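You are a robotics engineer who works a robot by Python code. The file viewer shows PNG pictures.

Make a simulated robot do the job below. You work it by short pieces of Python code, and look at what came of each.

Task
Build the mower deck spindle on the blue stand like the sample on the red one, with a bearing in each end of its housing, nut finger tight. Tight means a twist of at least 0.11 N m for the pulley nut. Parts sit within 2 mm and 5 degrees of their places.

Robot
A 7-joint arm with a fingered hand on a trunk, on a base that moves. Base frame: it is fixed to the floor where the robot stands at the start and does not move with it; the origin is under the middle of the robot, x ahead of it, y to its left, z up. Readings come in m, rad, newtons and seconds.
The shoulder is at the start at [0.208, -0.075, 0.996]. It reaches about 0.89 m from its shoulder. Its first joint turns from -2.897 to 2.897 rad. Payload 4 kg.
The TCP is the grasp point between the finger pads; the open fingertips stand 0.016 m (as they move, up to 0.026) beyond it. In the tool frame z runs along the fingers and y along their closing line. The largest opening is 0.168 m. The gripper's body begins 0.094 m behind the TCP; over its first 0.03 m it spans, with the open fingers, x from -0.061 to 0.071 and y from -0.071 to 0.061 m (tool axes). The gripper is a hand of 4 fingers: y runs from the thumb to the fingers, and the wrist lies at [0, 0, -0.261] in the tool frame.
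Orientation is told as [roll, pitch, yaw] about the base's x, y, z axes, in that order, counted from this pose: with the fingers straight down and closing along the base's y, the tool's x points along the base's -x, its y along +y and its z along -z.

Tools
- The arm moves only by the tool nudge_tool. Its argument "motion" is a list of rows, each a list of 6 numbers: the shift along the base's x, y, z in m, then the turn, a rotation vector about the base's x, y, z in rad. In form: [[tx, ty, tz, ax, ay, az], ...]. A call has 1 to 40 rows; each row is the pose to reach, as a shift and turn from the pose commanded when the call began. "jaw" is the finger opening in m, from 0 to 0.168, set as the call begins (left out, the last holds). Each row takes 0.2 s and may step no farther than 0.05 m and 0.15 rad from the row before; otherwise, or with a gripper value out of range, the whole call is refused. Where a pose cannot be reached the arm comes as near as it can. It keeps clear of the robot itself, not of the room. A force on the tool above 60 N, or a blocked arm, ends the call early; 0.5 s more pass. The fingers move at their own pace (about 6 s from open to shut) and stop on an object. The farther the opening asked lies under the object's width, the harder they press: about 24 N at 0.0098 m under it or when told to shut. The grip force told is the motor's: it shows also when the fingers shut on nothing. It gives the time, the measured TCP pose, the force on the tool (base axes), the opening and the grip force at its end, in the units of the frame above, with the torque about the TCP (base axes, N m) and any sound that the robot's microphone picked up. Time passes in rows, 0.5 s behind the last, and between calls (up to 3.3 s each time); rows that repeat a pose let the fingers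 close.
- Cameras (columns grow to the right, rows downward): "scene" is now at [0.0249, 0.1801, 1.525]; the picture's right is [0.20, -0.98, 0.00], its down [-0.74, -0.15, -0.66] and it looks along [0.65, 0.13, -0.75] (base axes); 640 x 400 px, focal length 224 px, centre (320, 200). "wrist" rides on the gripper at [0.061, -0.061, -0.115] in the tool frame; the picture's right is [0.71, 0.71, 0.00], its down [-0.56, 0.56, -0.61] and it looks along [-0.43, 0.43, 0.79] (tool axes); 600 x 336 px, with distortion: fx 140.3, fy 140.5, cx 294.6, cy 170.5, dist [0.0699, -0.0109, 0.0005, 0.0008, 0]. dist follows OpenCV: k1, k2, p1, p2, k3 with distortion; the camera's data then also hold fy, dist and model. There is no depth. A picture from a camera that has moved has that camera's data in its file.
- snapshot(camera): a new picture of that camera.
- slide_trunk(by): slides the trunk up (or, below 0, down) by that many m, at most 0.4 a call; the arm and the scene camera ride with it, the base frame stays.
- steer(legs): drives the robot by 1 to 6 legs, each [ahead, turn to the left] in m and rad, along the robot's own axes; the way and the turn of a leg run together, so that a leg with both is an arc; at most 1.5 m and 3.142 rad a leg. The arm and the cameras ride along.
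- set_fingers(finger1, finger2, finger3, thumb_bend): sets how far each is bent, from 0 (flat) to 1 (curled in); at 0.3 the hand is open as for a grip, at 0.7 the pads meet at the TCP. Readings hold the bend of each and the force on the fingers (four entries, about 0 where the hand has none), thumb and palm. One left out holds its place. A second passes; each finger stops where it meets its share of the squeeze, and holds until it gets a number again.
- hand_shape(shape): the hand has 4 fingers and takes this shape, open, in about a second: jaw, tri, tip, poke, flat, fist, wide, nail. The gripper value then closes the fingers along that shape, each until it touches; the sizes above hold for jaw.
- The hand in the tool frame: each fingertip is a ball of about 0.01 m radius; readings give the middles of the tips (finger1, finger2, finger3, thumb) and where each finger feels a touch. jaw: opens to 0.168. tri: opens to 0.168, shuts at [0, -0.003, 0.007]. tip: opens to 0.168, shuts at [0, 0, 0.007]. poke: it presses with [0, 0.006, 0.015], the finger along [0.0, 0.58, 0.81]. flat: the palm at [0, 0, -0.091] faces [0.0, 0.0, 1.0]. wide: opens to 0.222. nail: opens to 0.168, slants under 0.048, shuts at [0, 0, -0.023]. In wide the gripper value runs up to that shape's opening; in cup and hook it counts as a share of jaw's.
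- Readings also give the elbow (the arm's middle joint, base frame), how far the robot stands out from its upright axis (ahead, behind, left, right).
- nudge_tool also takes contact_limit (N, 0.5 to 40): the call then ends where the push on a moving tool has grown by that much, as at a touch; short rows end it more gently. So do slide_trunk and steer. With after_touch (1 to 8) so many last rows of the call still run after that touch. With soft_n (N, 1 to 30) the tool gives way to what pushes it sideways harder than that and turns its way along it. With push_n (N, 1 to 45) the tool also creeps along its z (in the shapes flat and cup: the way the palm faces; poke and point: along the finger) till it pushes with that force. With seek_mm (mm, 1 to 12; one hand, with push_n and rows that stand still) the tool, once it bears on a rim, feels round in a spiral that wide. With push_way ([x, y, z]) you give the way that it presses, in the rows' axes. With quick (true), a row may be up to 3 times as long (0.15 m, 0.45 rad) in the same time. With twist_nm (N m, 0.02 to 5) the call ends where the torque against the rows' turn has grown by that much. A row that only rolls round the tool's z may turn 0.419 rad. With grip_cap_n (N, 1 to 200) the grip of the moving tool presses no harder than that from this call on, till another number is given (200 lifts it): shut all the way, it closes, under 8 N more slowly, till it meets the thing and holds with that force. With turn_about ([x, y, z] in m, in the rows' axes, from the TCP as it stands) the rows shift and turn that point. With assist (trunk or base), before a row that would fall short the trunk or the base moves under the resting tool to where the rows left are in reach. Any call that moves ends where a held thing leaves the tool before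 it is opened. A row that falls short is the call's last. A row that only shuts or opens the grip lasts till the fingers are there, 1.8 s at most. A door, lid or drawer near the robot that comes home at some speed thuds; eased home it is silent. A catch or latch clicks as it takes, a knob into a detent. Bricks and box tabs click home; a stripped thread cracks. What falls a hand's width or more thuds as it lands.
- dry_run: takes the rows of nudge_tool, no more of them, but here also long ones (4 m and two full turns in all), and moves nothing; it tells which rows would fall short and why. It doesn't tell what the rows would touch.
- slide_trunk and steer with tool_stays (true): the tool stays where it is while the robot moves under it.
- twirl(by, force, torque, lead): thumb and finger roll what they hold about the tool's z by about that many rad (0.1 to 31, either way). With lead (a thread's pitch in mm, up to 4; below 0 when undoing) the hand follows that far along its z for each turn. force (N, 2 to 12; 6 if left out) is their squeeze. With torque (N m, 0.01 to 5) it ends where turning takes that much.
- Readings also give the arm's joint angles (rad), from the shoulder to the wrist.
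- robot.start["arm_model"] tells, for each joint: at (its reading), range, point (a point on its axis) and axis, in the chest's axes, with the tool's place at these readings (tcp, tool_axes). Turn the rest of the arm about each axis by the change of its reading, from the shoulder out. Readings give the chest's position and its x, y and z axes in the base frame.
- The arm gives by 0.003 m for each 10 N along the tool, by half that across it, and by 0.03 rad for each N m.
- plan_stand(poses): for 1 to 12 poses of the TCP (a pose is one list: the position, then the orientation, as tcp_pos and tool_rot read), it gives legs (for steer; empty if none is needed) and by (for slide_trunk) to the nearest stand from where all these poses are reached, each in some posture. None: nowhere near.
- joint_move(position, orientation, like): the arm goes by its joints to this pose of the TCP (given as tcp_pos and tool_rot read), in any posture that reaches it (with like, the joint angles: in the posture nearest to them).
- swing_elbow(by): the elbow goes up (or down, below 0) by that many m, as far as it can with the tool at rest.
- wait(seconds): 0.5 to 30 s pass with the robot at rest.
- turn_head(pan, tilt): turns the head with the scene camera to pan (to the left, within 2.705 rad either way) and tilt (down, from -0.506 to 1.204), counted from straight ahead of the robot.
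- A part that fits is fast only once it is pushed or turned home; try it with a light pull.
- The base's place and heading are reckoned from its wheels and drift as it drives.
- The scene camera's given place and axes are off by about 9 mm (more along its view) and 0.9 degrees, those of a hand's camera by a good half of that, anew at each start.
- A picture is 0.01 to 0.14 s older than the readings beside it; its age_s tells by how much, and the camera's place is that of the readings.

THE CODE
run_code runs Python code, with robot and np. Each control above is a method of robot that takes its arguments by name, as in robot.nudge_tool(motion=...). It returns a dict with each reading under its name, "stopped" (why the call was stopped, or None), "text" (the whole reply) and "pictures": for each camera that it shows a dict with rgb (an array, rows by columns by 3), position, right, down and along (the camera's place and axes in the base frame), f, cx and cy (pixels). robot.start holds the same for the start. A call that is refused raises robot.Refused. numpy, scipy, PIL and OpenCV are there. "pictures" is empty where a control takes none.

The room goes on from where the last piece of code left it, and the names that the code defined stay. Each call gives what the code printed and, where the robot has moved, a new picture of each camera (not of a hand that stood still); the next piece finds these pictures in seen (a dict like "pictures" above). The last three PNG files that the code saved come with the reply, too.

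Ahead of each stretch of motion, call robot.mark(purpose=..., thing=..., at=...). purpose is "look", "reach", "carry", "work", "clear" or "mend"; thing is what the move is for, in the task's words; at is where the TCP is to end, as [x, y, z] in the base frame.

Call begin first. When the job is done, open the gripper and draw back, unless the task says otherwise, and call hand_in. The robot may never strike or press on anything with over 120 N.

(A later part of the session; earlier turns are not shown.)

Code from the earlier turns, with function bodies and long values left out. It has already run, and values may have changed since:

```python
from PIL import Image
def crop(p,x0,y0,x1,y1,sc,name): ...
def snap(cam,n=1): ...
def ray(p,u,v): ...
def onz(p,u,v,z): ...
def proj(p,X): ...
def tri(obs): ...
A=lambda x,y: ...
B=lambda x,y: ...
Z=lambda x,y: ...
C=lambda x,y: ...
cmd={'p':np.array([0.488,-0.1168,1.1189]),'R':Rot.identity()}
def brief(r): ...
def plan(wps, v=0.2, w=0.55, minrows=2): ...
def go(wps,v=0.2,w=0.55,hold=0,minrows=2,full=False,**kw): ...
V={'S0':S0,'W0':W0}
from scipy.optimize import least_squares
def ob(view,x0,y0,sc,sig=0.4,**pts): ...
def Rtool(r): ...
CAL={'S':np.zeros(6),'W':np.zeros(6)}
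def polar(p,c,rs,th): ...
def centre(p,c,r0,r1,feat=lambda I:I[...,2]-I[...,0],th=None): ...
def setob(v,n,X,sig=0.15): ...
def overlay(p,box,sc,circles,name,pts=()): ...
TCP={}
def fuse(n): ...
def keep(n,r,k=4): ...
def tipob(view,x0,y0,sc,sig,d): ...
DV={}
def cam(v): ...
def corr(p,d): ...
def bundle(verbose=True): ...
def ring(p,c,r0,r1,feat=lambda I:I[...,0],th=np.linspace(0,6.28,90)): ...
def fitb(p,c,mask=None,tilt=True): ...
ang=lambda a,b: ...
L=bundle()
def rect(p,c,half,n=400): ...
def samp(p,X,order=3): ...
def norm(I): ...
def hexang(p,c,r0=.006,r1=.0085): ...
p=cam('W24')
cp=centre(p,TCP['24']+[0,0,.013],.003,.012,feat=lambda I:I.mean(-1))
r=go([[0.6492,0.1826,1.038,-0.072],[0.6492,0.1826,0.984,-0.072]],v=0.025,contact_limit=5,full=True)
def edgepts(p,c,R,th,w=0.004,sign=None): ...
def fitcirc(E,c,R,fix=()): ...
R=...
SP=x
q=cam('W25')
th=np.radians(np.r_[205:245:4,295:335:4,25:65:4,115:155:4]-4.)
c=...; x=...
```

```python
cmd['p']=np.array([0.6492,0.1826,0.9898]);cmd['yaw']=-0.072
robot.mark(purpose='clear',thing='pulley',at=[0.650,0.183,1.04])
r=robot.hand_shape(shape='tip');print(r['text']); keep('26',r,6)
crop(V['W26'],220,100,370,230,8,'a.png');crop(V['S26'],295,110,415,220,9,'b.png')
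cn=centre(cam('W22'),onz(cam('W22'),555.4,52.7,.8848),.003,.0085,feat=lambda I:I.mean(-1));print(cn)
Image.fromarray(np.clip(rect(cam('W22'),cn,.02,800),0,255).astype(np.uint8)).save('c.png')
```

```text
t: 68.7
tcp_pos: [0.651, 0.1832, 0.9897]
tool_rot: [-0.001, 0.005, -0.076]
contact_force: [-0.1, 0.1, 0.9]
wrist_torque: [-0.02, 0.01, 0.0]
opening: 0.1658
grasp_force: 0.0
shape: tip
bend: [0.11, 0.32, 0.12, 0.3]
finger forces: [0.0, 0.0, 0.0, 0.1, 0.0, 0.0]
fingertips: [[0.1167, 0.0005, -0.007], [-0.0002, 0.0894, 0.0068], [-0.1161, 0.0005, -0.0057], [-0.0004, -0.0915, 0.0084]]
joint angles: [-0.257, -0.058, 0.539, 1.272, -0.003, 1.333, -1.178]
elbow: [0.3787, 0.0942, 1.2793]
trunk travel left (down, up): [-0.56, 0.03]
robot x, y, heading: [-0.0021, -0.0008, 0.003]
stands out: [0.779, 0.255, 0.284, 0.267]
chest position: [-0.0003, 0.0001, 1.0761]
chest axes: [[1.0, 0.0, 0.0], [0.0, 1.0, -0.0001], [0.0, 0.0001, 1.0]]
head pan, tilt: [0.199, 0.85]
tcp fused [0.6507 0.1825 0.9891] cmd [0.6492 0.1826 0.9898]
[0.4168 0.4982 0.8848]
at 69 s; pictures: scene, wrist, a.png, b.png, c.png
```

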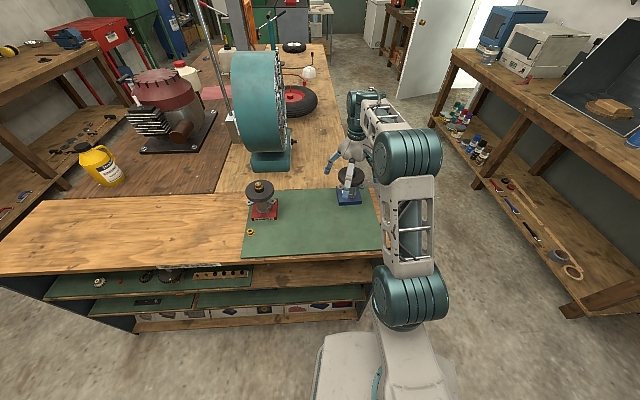

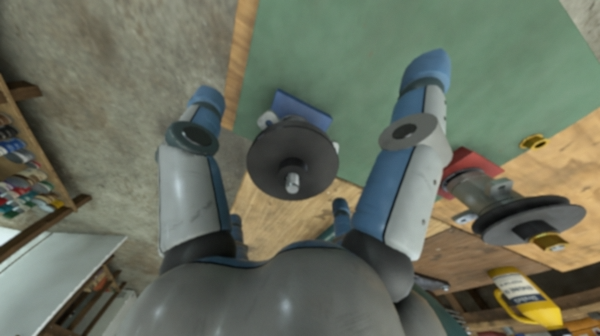

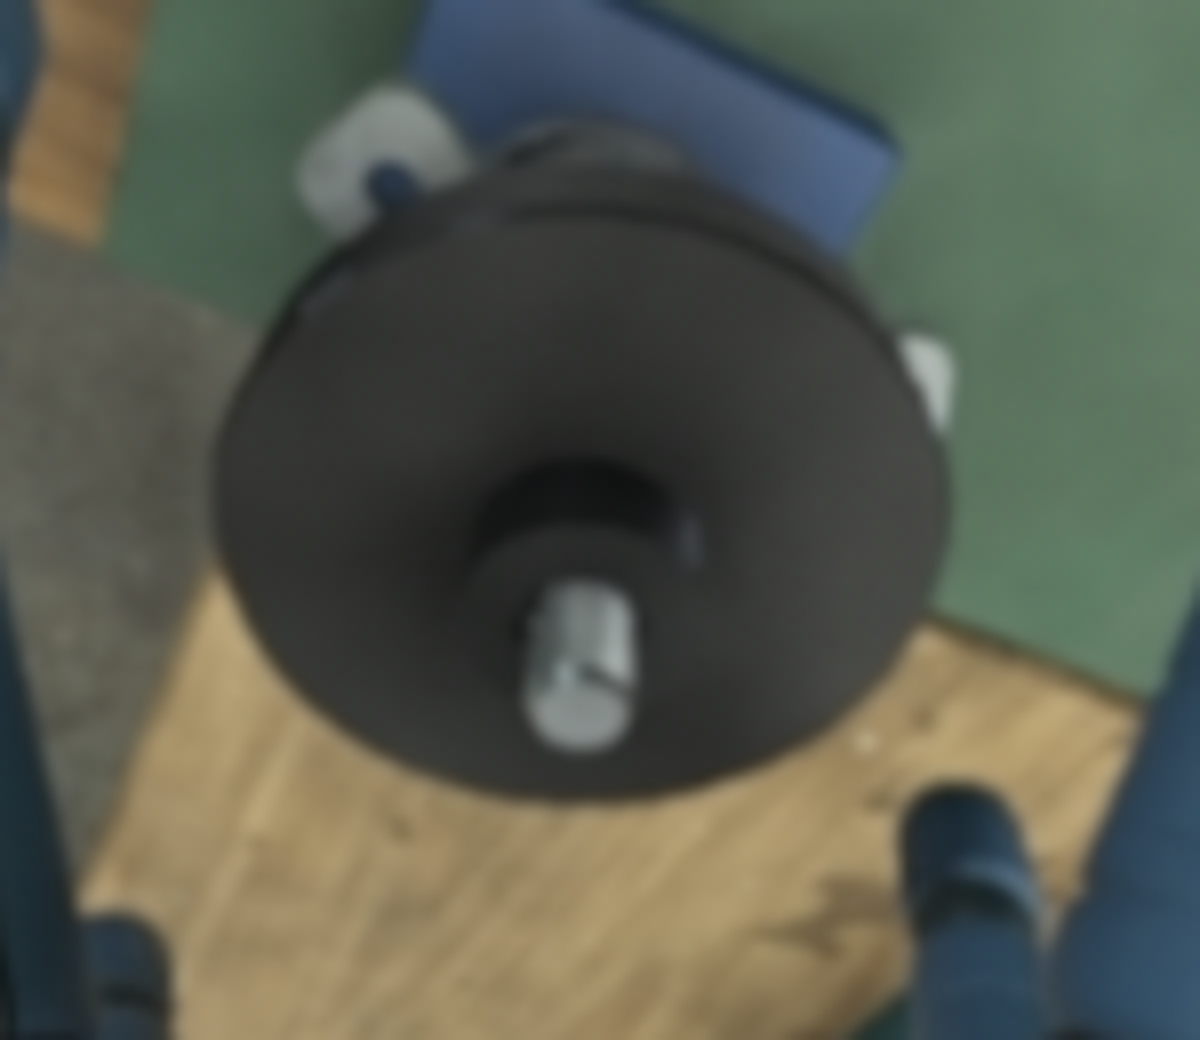

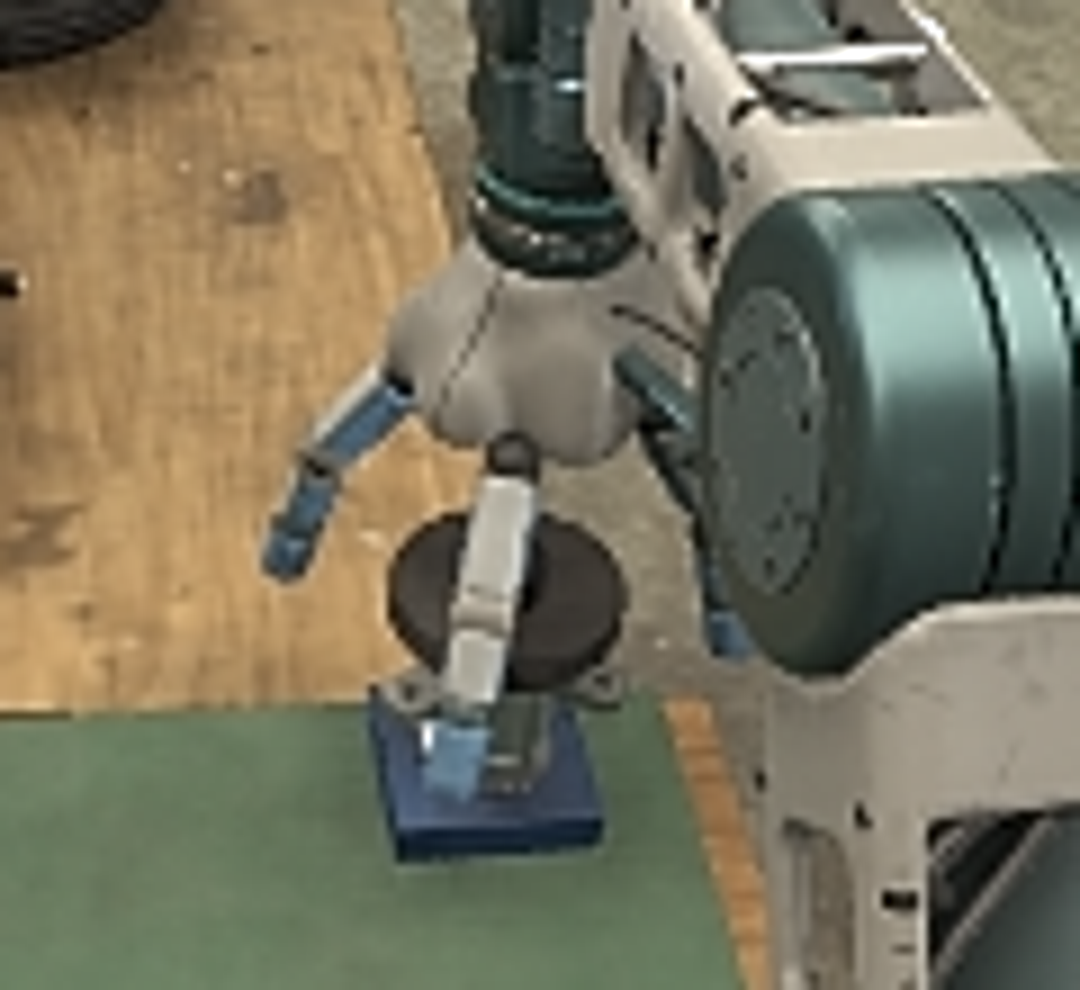

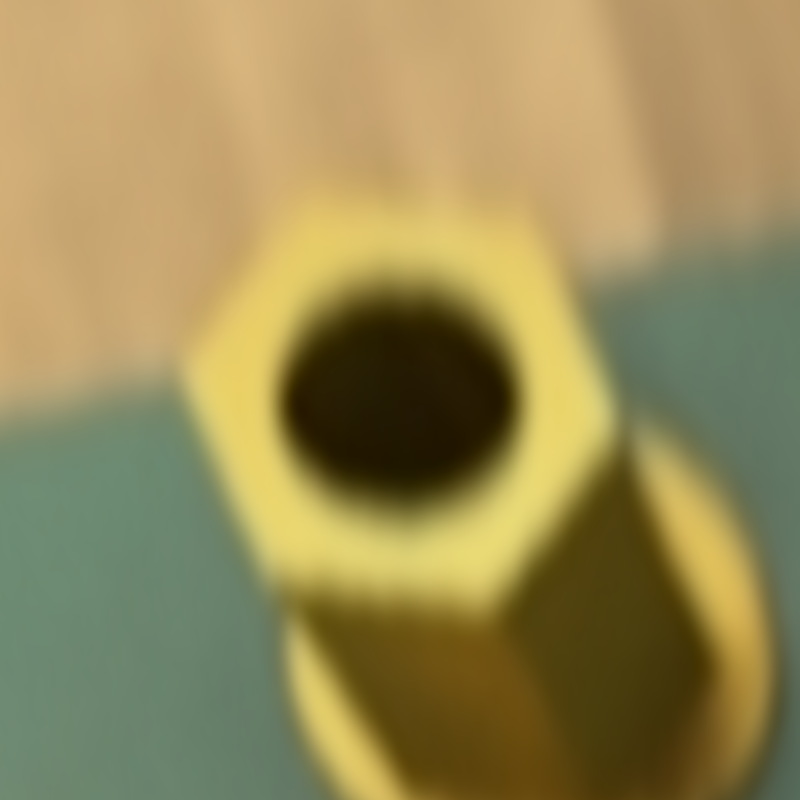

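```python
for n,box,nm in [('3',(230,180,310,260),'a.png'),('17',(345,160,420,235),'b.png'),('11',(310,160,390,240),'c.png')]:
    t=TCP[n]; overlay(cam('S'+n),box,13,[(*t[:2],t[2]+.100,.056),(*t[:2],t[2]+.100,.045)],nm)
```

```text
at 69 s; pictures: a.png, b.png, c.png
```

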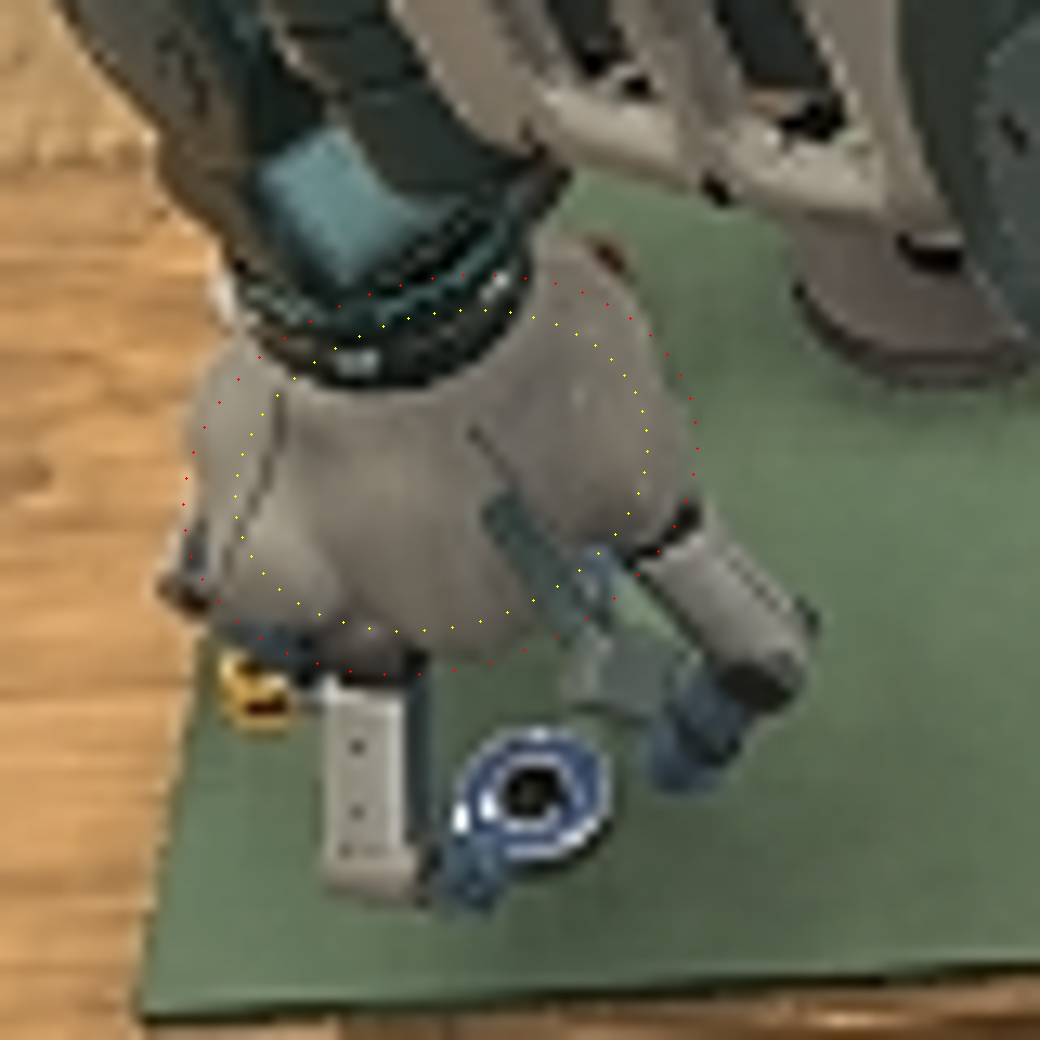

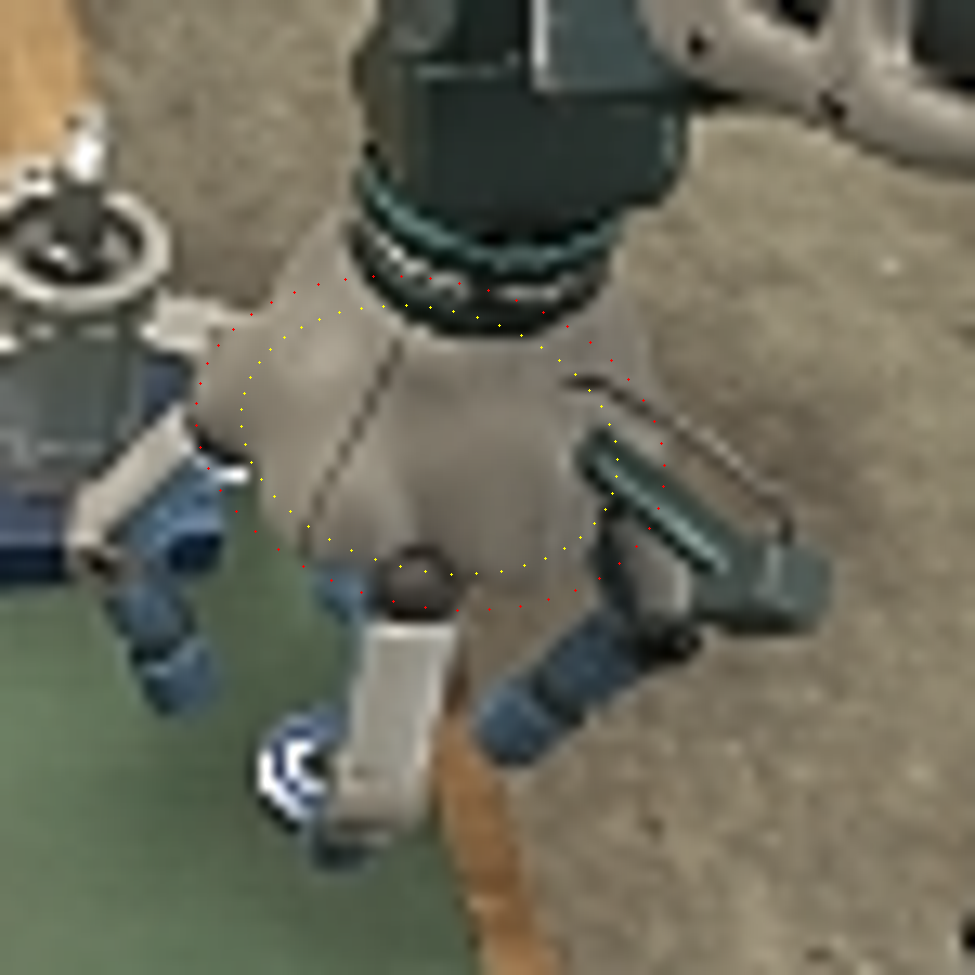

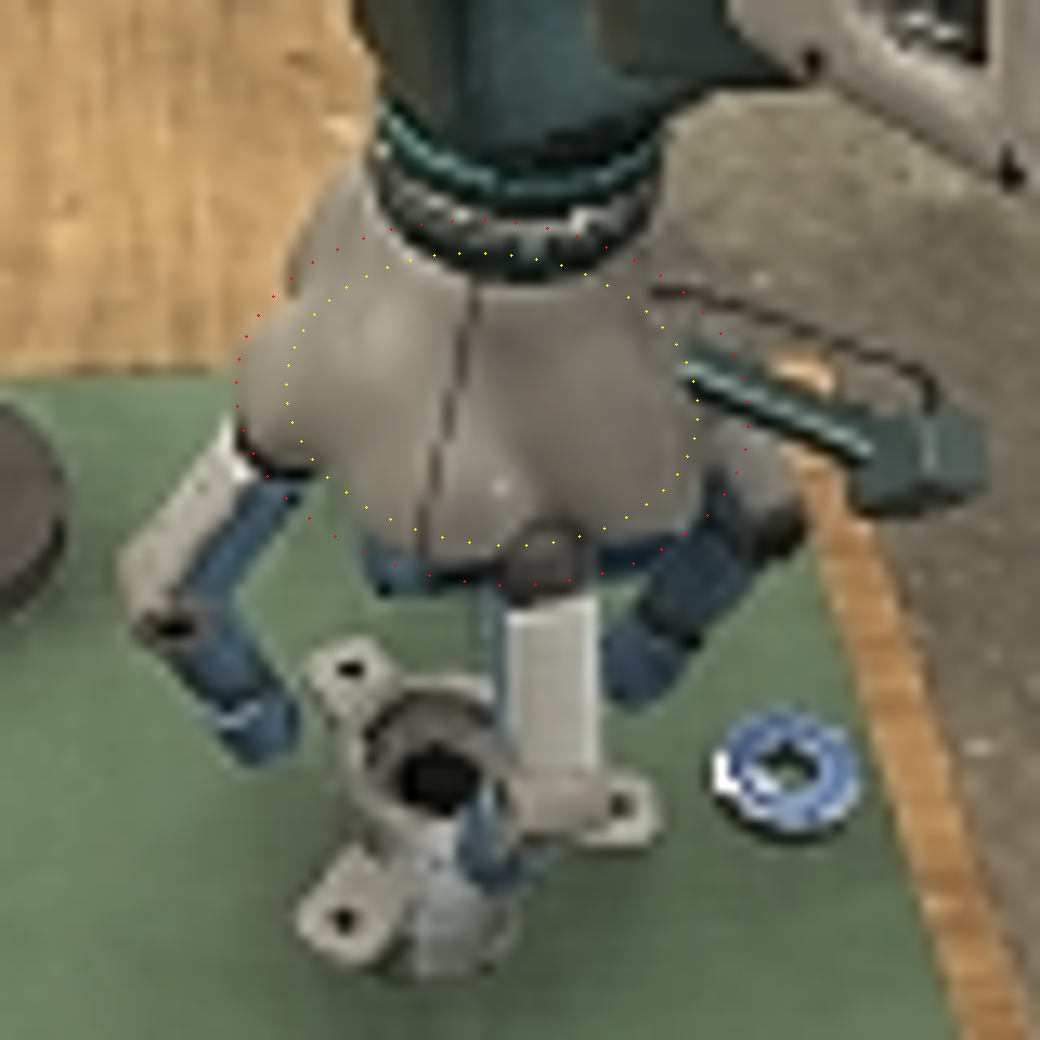

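```python
robot.mark(purpose='reach',thing='pulley nut',at=[0.415,0.498,0.890])
wps=[[0.6492,0.1826,1.025,-0.072],[0.63,0.20,1.052,-0.02],[0.50,0.345,1.06,0.38],[0.418,0.47,1.052,0.70],[0.405,0.499,1.02,0.75],[0.405,0.502,0.96,0.75],[0.410,0.501,0.918,0.75]]
print(robot.dry_run(motion=plan(wps,0.18)[0])['text'])
r=go(wps,v=0.18,jaw=0.036); keep('27',r,8)
p=cam('W27'); crop(p,150,100,370,260,6,'a.png');crop(V['S27'],205,150,305,250,10,'b.png')
```

```text
every row is in reach
fingertips at the last pose, as now bent (base frame): [[0.325, 0.421, 0.923], [0.349, 0.567, 0.909], [0.495, 0.58, 0.922], [0.472, 0.434, 0.908]]
stopped None; t 72.8; tcp_pos [0.4093, 0.5004, 0.9179]; tool_rot [-0.002, 0.001, 0.752]; contact_force [-0.1, -0.3, 0.6]; wrist_torque [-0.02, -0.01, -0.02]; opening 0.0351; grasp_force 0.1; finger forces [0.1, 0.0, 0.1, 0.0, 0.0, 0.0]; fingertips [[0.1238, -0.0001, -0.0129], [0.0005, 0.0271, 0.0071], [-0.1241, -0.0001, -0.0134], [-0.0005, -0.0268, 0.0072]]; joint angles [-0.646, -0.429, 0.623, 1.393, 0.003, 1.129, -1.25]; 
tcp fused [0.4096 0.5008 0.9171] cmd [0.41  0.501 0.918]
at 73 s; pictures: scene, wrist, a.png, b.png
```

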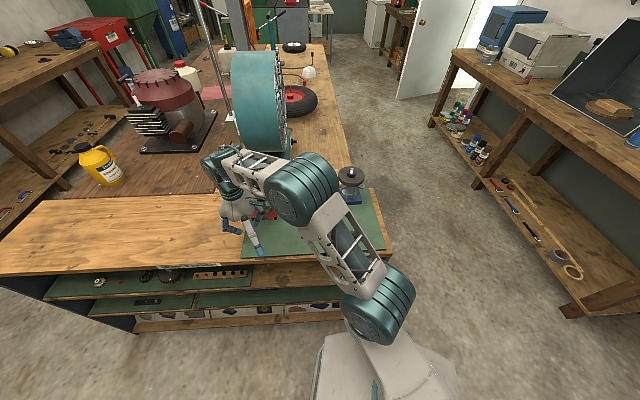

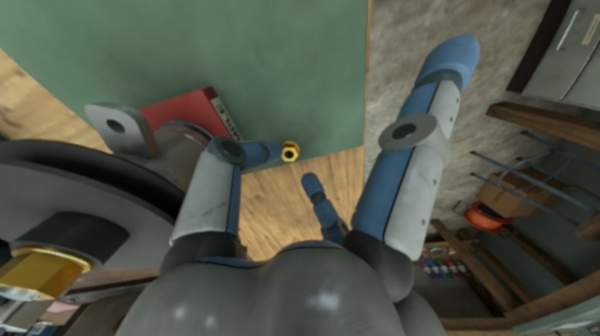

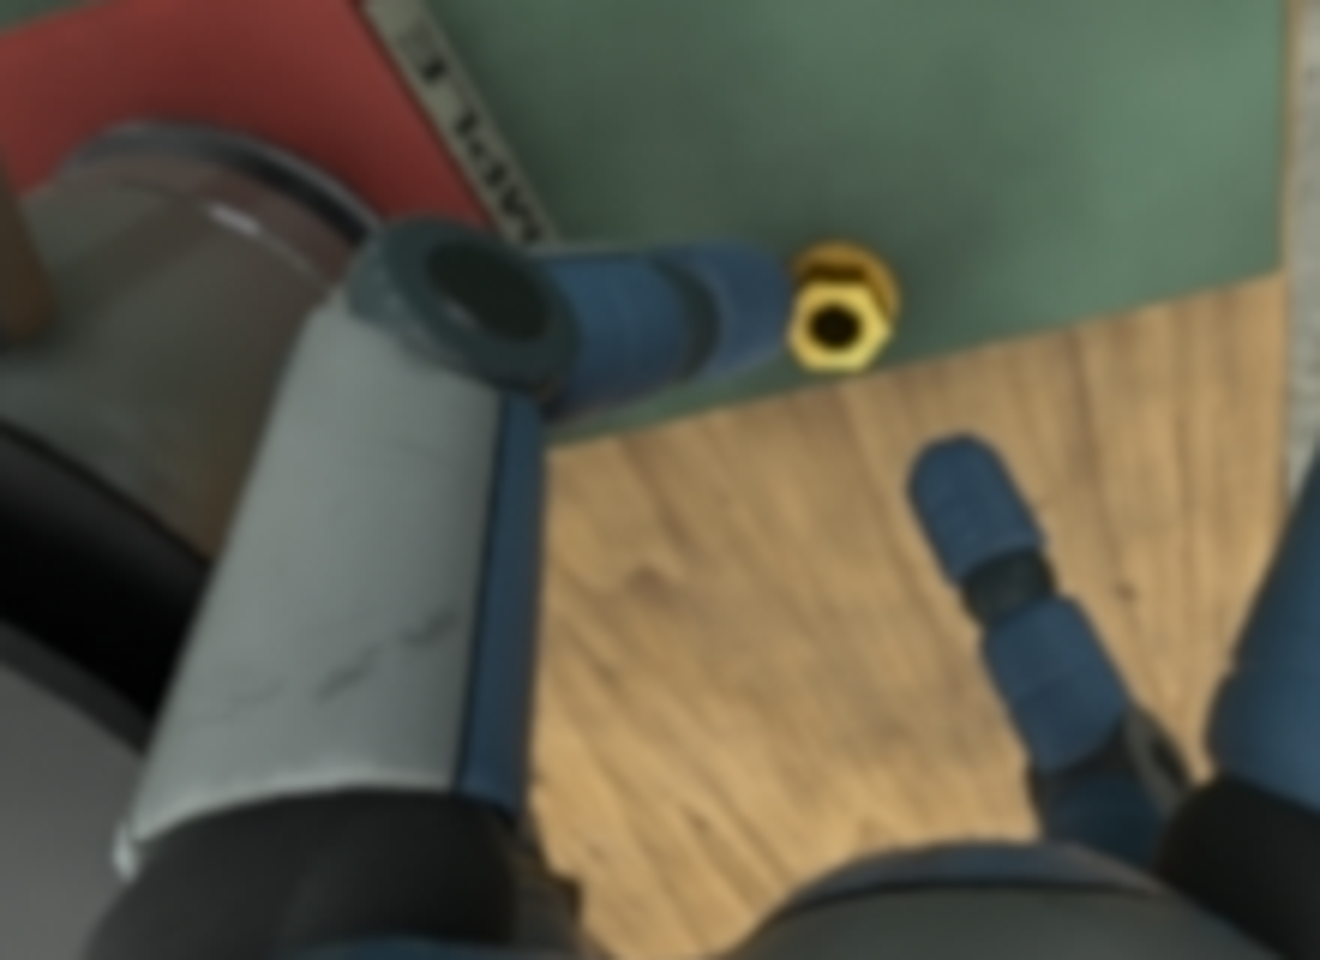

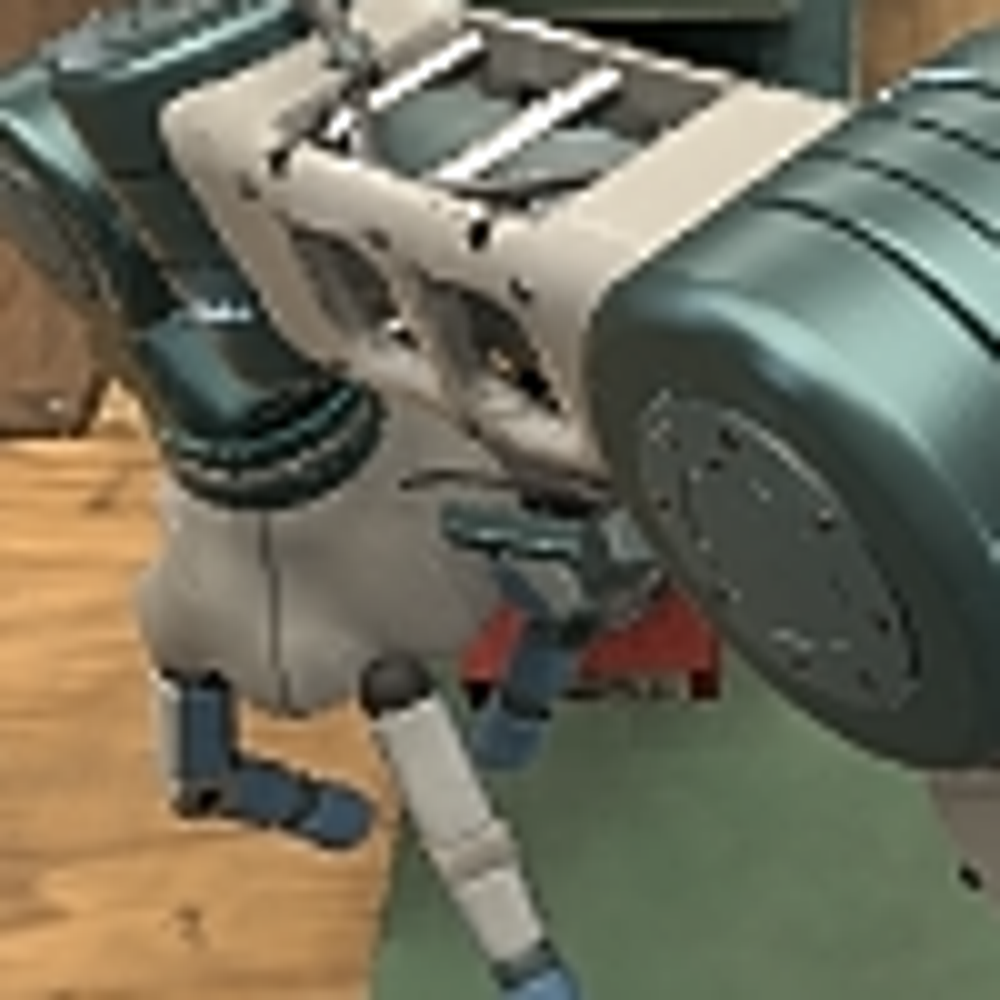

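```python
p=cam('W27'); lum=lambda I:I.mean(-1)
cn=centre(p,onz(p,150+835/6,100+326/6,.8848),.002,.008,feat=lum);print(cn)
for z in(.8835,.886): print(centre(p,[*cn[:2],z],.002,.008,feat=lum))
def nutang(p,c):
    th=np.linspace(0,2*np.pi,180,endpoint=False); I=polar(p,c,np.linspace(.009,.0115,10),th); I=(I[...,0]+I[...,1]).mean(0); z=(I*np.exp(6j*th)).mean(); return np.degrees(np.angle(z)/6),abs(z)
print(nutang(p,cn))
Image.fromarray(np.clip(rect(p,cn,.02,800),0,255).astype(np.uint8)).save('c.png')
setob('W27','nut',cn,.2); setob('W22','nut',centre(cam('W22'),[0.4168,0.4982,.8848],.003,.0085,feat=lum),.5)
ob('W27',150,100,6,0.4,matNL=(1284,268))
setob('W27','se',centre(p,L['se'],.001,.006,feat=lum),.5);setob('W22','se',centre(cam('W22'),L['se'],.001,.006,feat=lum),.5)
L=bundle(False);print(CAL,L['nut'],L['tip'],L['stip'],DV['W27'])
overlay(cam('W27'),(0,80,330,336),4,[SP],'a.png')
```

```text
[0.414  0.5007 0.8848]
[0.4141 0.5014 0.8835]
[0.4139 0.4999 0.886 ]
(np.float64(-4.414218708818078), np.float64(12.32161808421029))
{'S': array([ 0.0123,  0.0105,  0.0112, -0.0021, -0.0066, -0.0003, -0.0006,
       -0.0006,  0.0009,  0.    ]), 'W': array([ 0.0044, -0.0025,  0.0002,  0.002 , -0.003 , -0.0044,  0.0001,
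        0.0014, -0.0039, -0.0011])} [0.4142 0.4996 0.8847] [0.6476 0.182  1.0162] [0.5181 0.4801 1.0169] [ 0.0007 -0.0006 -0.0001 -0.0003 -0.0004 -0.0001  0.      0.      0.
  0.    ]
at 73 s; pictures: c.png, a.png
```

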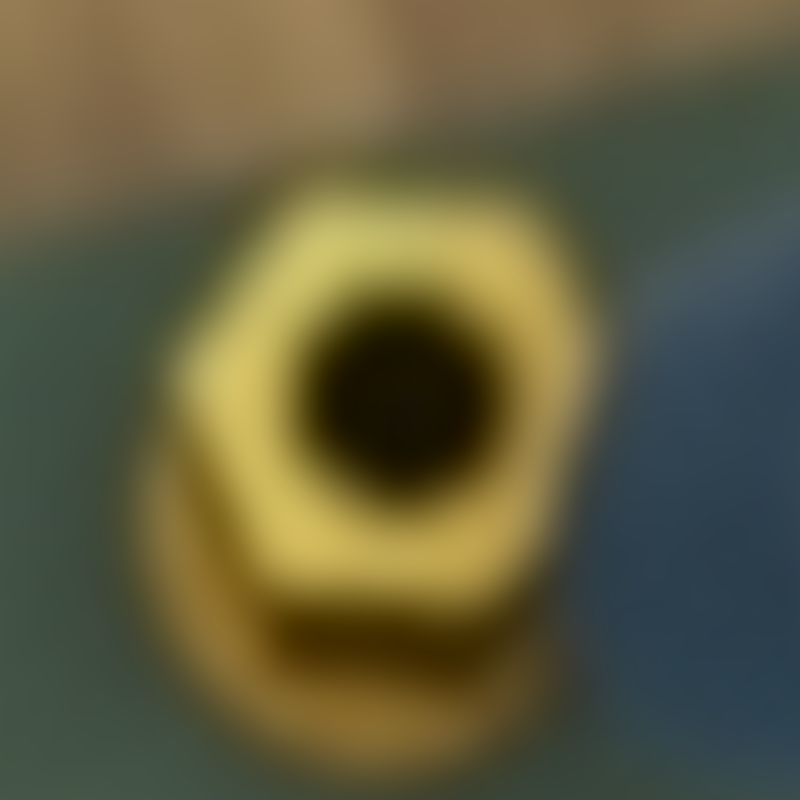

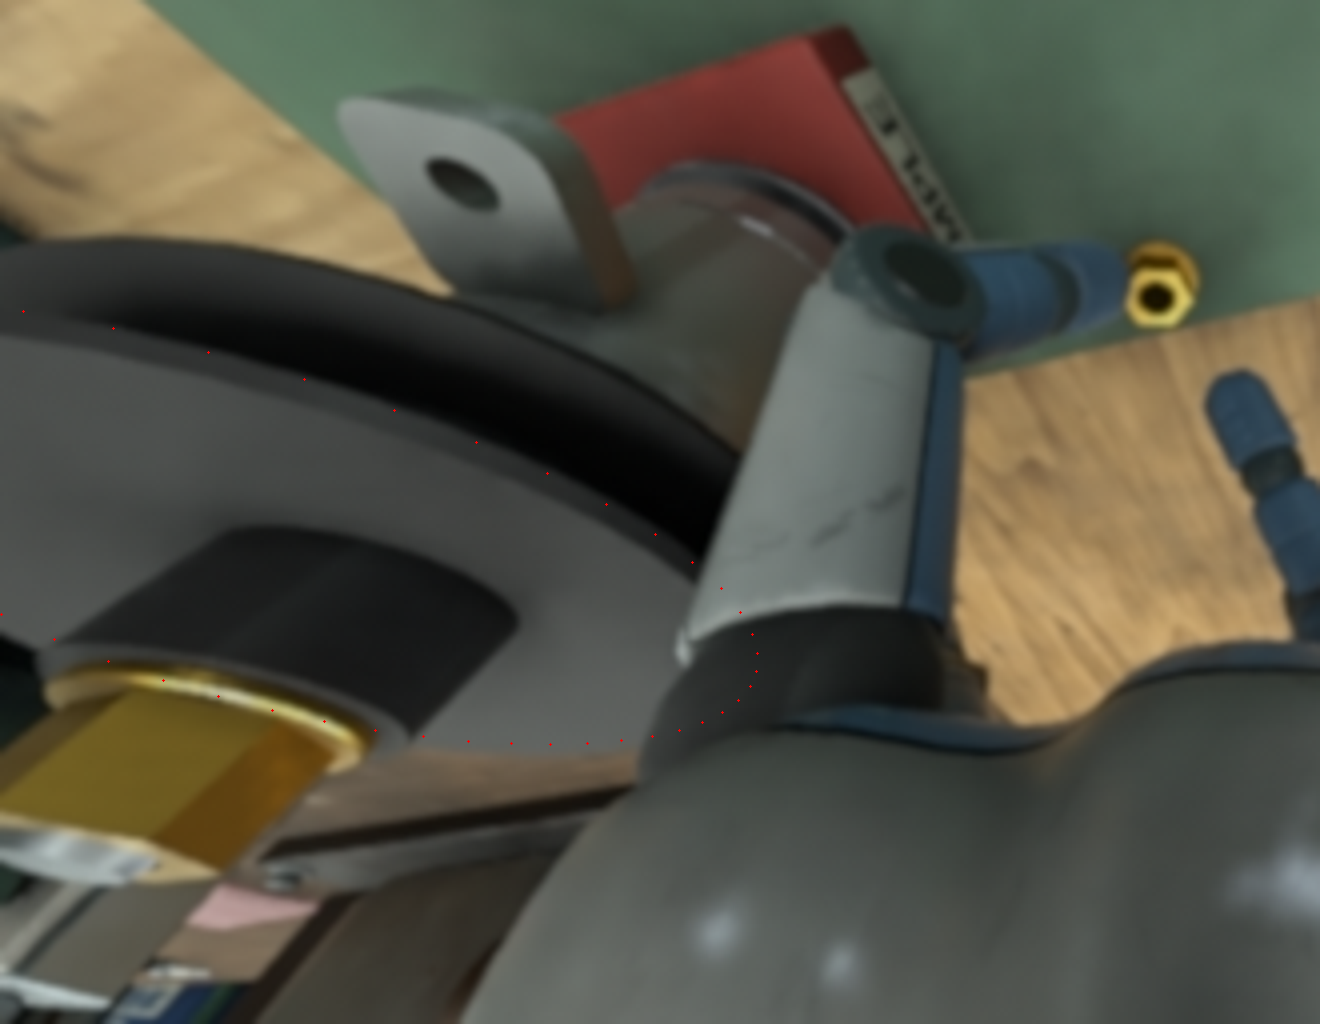

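```python
robot.mark(purpose='reach',thing='pulley nut',at=[0.4127,0.5016,0.890])
r=go([[0.4128,0.5018,0.8905,0.83]],v=0.025,jaw=0.032,contact_limit=2,full=True); keep('28',r,6)
p=cam('W28'); cn=centre(p,[.414,.5003,.8848],.002,.008,feat=lum); print(cn,Rtool(r).T@(cn-TCP['28']))
crop(p,250,125,340,215,11,'a.png')
```

```text
t: 75.9
tcp_pos: [0.4136, 0.5015, 0.8899]
tool_rot: [0.0, 0.003, 0.826]
contact_force: [0.0, -0.8, 0.8]
wrist_torque: [-0.02, 0.02, 0.0]
opening: 0.0324
grasp_force: 0.0
shape: tip
bend: [0.04, 0.63, 0.05, 0.62]
finger forces: [0.0, 0.2, 0.0, 0.0, 0.7, 0.1]
fingertips: [[0.1248, 0.0002, -0.0128], [0.0002, 0.0244, 0.0068], [-0.1241, -0.0001, -0.0134], [-0.0001, -0.0253, 0.0066]]
touch: [-, -, -, [-0.0017, -0.0258, 0.0183]]
joint angles: [-0.632, -0.442, 0.675, 1.403, -0.002, 1.066, -1.323]
elbow: [0.2891, 0.2682, 1.2599]
joints allow a turn about the tool's z of: [4.538, -1.745]
trunk travel left (down, up): [-0.56, 0.03]
robot x, y, heading: [-0.0021, -0.0008, 0.003]
stands out: [0.513, 0.255, 0.609, 0.267]
chest position: [-0.0003, 0.0002, 1.0761]
chest axes: [[1.0, 0.0, 0.0], [0.0, 1.0, -0.0001], [0.0, 0.0001, 1.0]]
head pan, tilt: [0.199, 0.85]
stopped in row 8: the force on the tool changed by as much as was asked; the commanded pose now lies on the row's line, as far along as the tool got
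tcp fused [0.4133 0.5019 0.8899] cmd [0.4136 0.5015 0.8899]
[0.4144 0.5004 0.8848] [ 0.0004 -0.0018  0.0051]
at 76 s; pictures: scene, wrist, a.png
```

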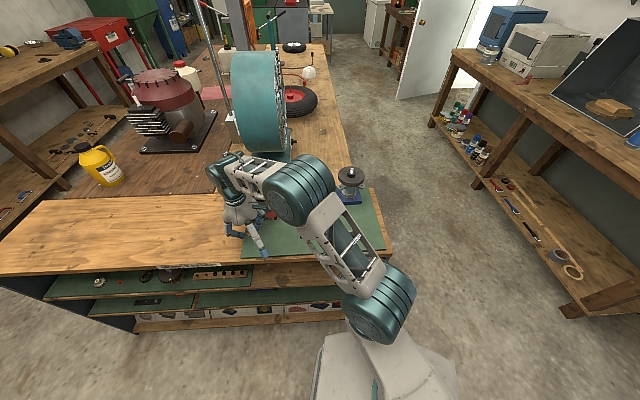

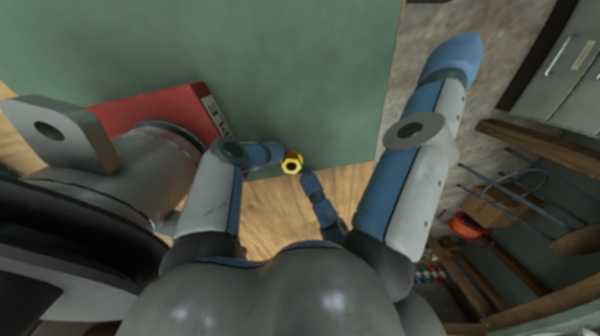

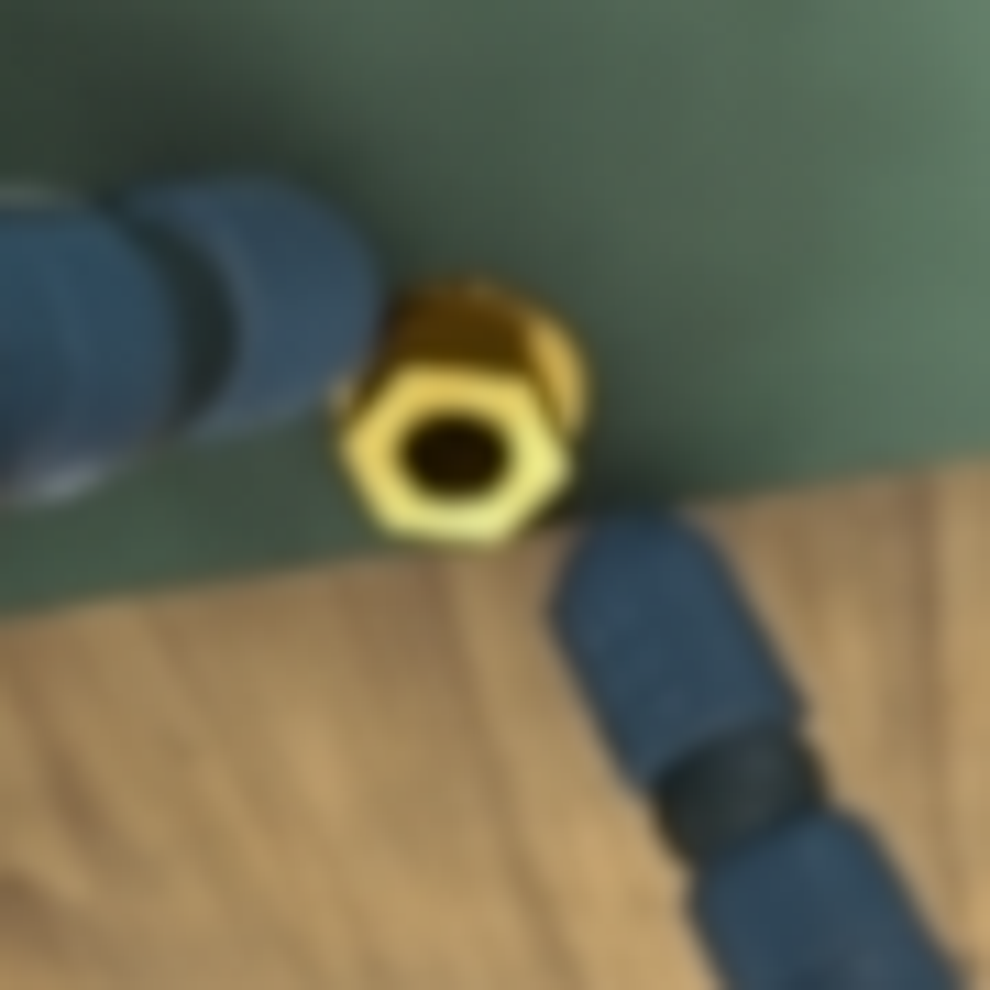

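```python
cmd['p']=np.array([0.4128,0.5018,0.8910]);cmd['yaw']=0.828
r=robot.nudge_tool(motion=[[0]*6],jaw=0.0,grip_cap_n=8);print(r['text']); keep('29',r,6)
p=cam('W29'); cn=centre(p,[.414,.5013,.8852],.002,.008,feat=lum); print(cn,Rtool(r).T@(cn-TCP['29']))
overlay(p,(250,125,340,215),11,[(*cn,.011),(*cn[:2],cn[2]-.0115,.0125)],'a.png')
```

```text
t: 77.4
tcp_pos: [0.4135, 0.5015, 0.8897]
tool_rot: [0.0, 0.003, 0.826]
contact_force: [0.5, 0.4, 0.3]
mean force: [0.08, -0.35, 0.96]
wrist_torque: [-0.02, -0.02, -0.01]
opening: 0.0163
grasp_force: 8.2
shape: tip
bend: [0.14, 0.67, 0.14, 0.66]
finger forces: [0.0, 7.2, 0.0, 0.1, 7.7, 0.0]
fingertips: [[0.1136, 0.0005, -0.0037], [0.0, 0.0166, 0.0058], [-0.114, 0.0007, -0.0043], [0.0002, -0.0158, 0.006]]
touch: [-, [-0.0004, 0.0105, 0.006], -, [0.0, -0.0107, 0.0069]]
joint angles: [-0.632, -0.442, 0.675, 1.405, -0.003, 1.065, -1.323]
elbow: [0.2891, 0.2682, 1.2599]
joints allow a turn about the tool's z of: [4.538, -1.745]
trunk travel left (down, up): [-0.56, 0.03]
robot x, y, heading: [-0.0021, -0.0008, 0.003]
stands out: [0.506, 0.255, 0.601, 0.267]
chest position: [-0.0003, 0.0002, 1.0761]
chest axes: [[1.0, 0.0001, 0.0], [-0.0001, 1.0, -0.0002], [0.0, 0.0002, 1.0]]
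head pan, tilt: [0.199, 0.85]
tcp fused [0.4132 0.502  0.8897] cmd [0.4128 0.5018 0.891 ]
[0.412  0.5021 0.8852] [0.0007 0.001  0.0045]
at 77 s; pictures: scene, wrist, a.png
```

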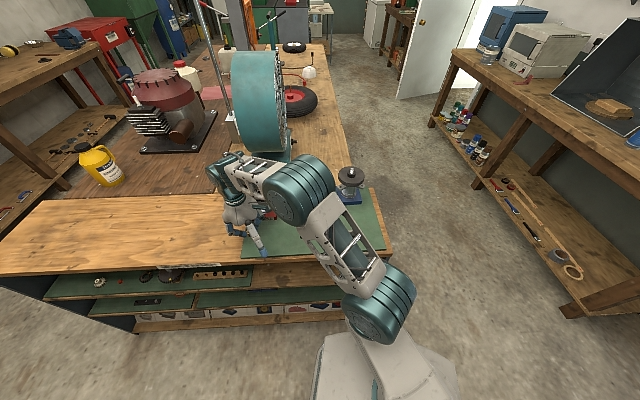

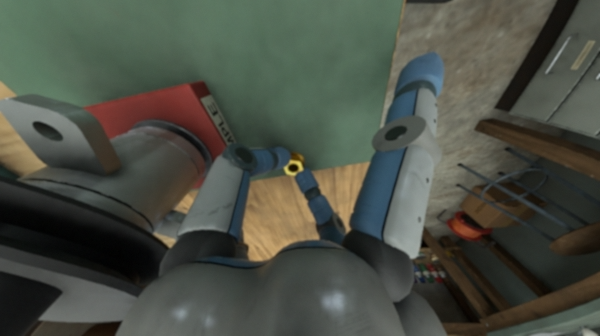

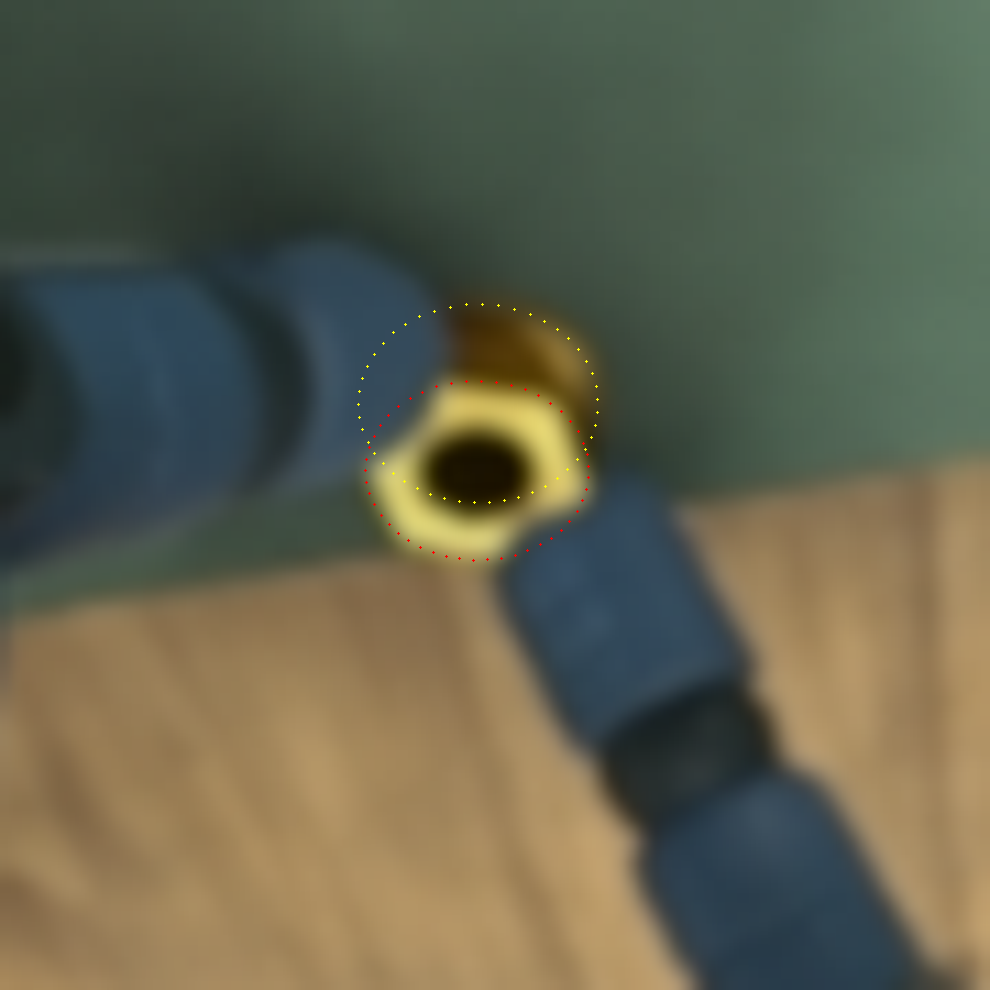

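```python
robot.mark(purpose='carry',thing='pulley nut',at=[0.649,0.1826,1.033])
Y=0.785
r=go([[0.411,0.502,0.905,0.82],[0.402,0.503,0.96,Y],[0.404,0.497,1.025,Y],[0.425,0.46,1.06,Y],[0.52,0.33,1.068,Y],[0.625,0.208,1.062,Y],[0.645,0.187,1.056,Y],[0.649,0.1826,1.047,Y]],v=0.17); keep('30',r,8)
p=cam('W30'); cn=centre(p,TCP['30']+[0,0,-.0045],.002,.008,feat=lum); print(cn,Rtool(r).T@(cn-TCP['30']))
c=np.array([.6485,.1826,.9892]); th=np.radians(np.r_[165:290:4,345:470:4])
for it in range(2):
    x,e=fitcirc([(p,edgepts(p,c,.0475,th,.003))],c,.0475,fix=(2,)); c=x[:3]; print('pulley',x,e)
overlay(p,(245,105,345,205),10,[x,(*x[:2],1.0165,.006),(*x[:2],1.002,.0155)],'a.png');crop(V['S30'],320,135,385,200,15,'b.png')
```

```text
stopped None; t 81.8; tcp_pos [0.6491, 0.1826, 1.0467]; tool_rot [0.002, 0.0, 0.788]; contact_force [0.4, 0.7, -0.9]; wrist_torque [0.02, -0.01, 0.0]; opening 0.0163; grasp_force 7.9; finger forces [0.0, 8.0, 0.0, 0.0, 7.9, 0.0]; fingertips [[0.0982, -0.0003, 0.0045], [0.0, 0.0166, 0.0058], [-0.0979, 0.0003, 0.0053], [0.0002, -0.0158, 0.006]]; joint angles [-0.14, -0.215, 0.543, 1.066, -0.021, 1.532, -1.983]; 
tcp fused [0.6485 0.183  1.0466] cmd [0.649  0.1826 1.047 ]
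[0.6474 0.1828 1.0421] [0.0009 0.0007 0.0045]
pulley [0.6475 0.1822 0.9892 0.048 ] 1.0374291371118283
pulley [0.6472 0.1822 0.9892 0.0477] 0.8608319361601141
at 82 s; pictures: scene, wrist, a.png, b.png
```

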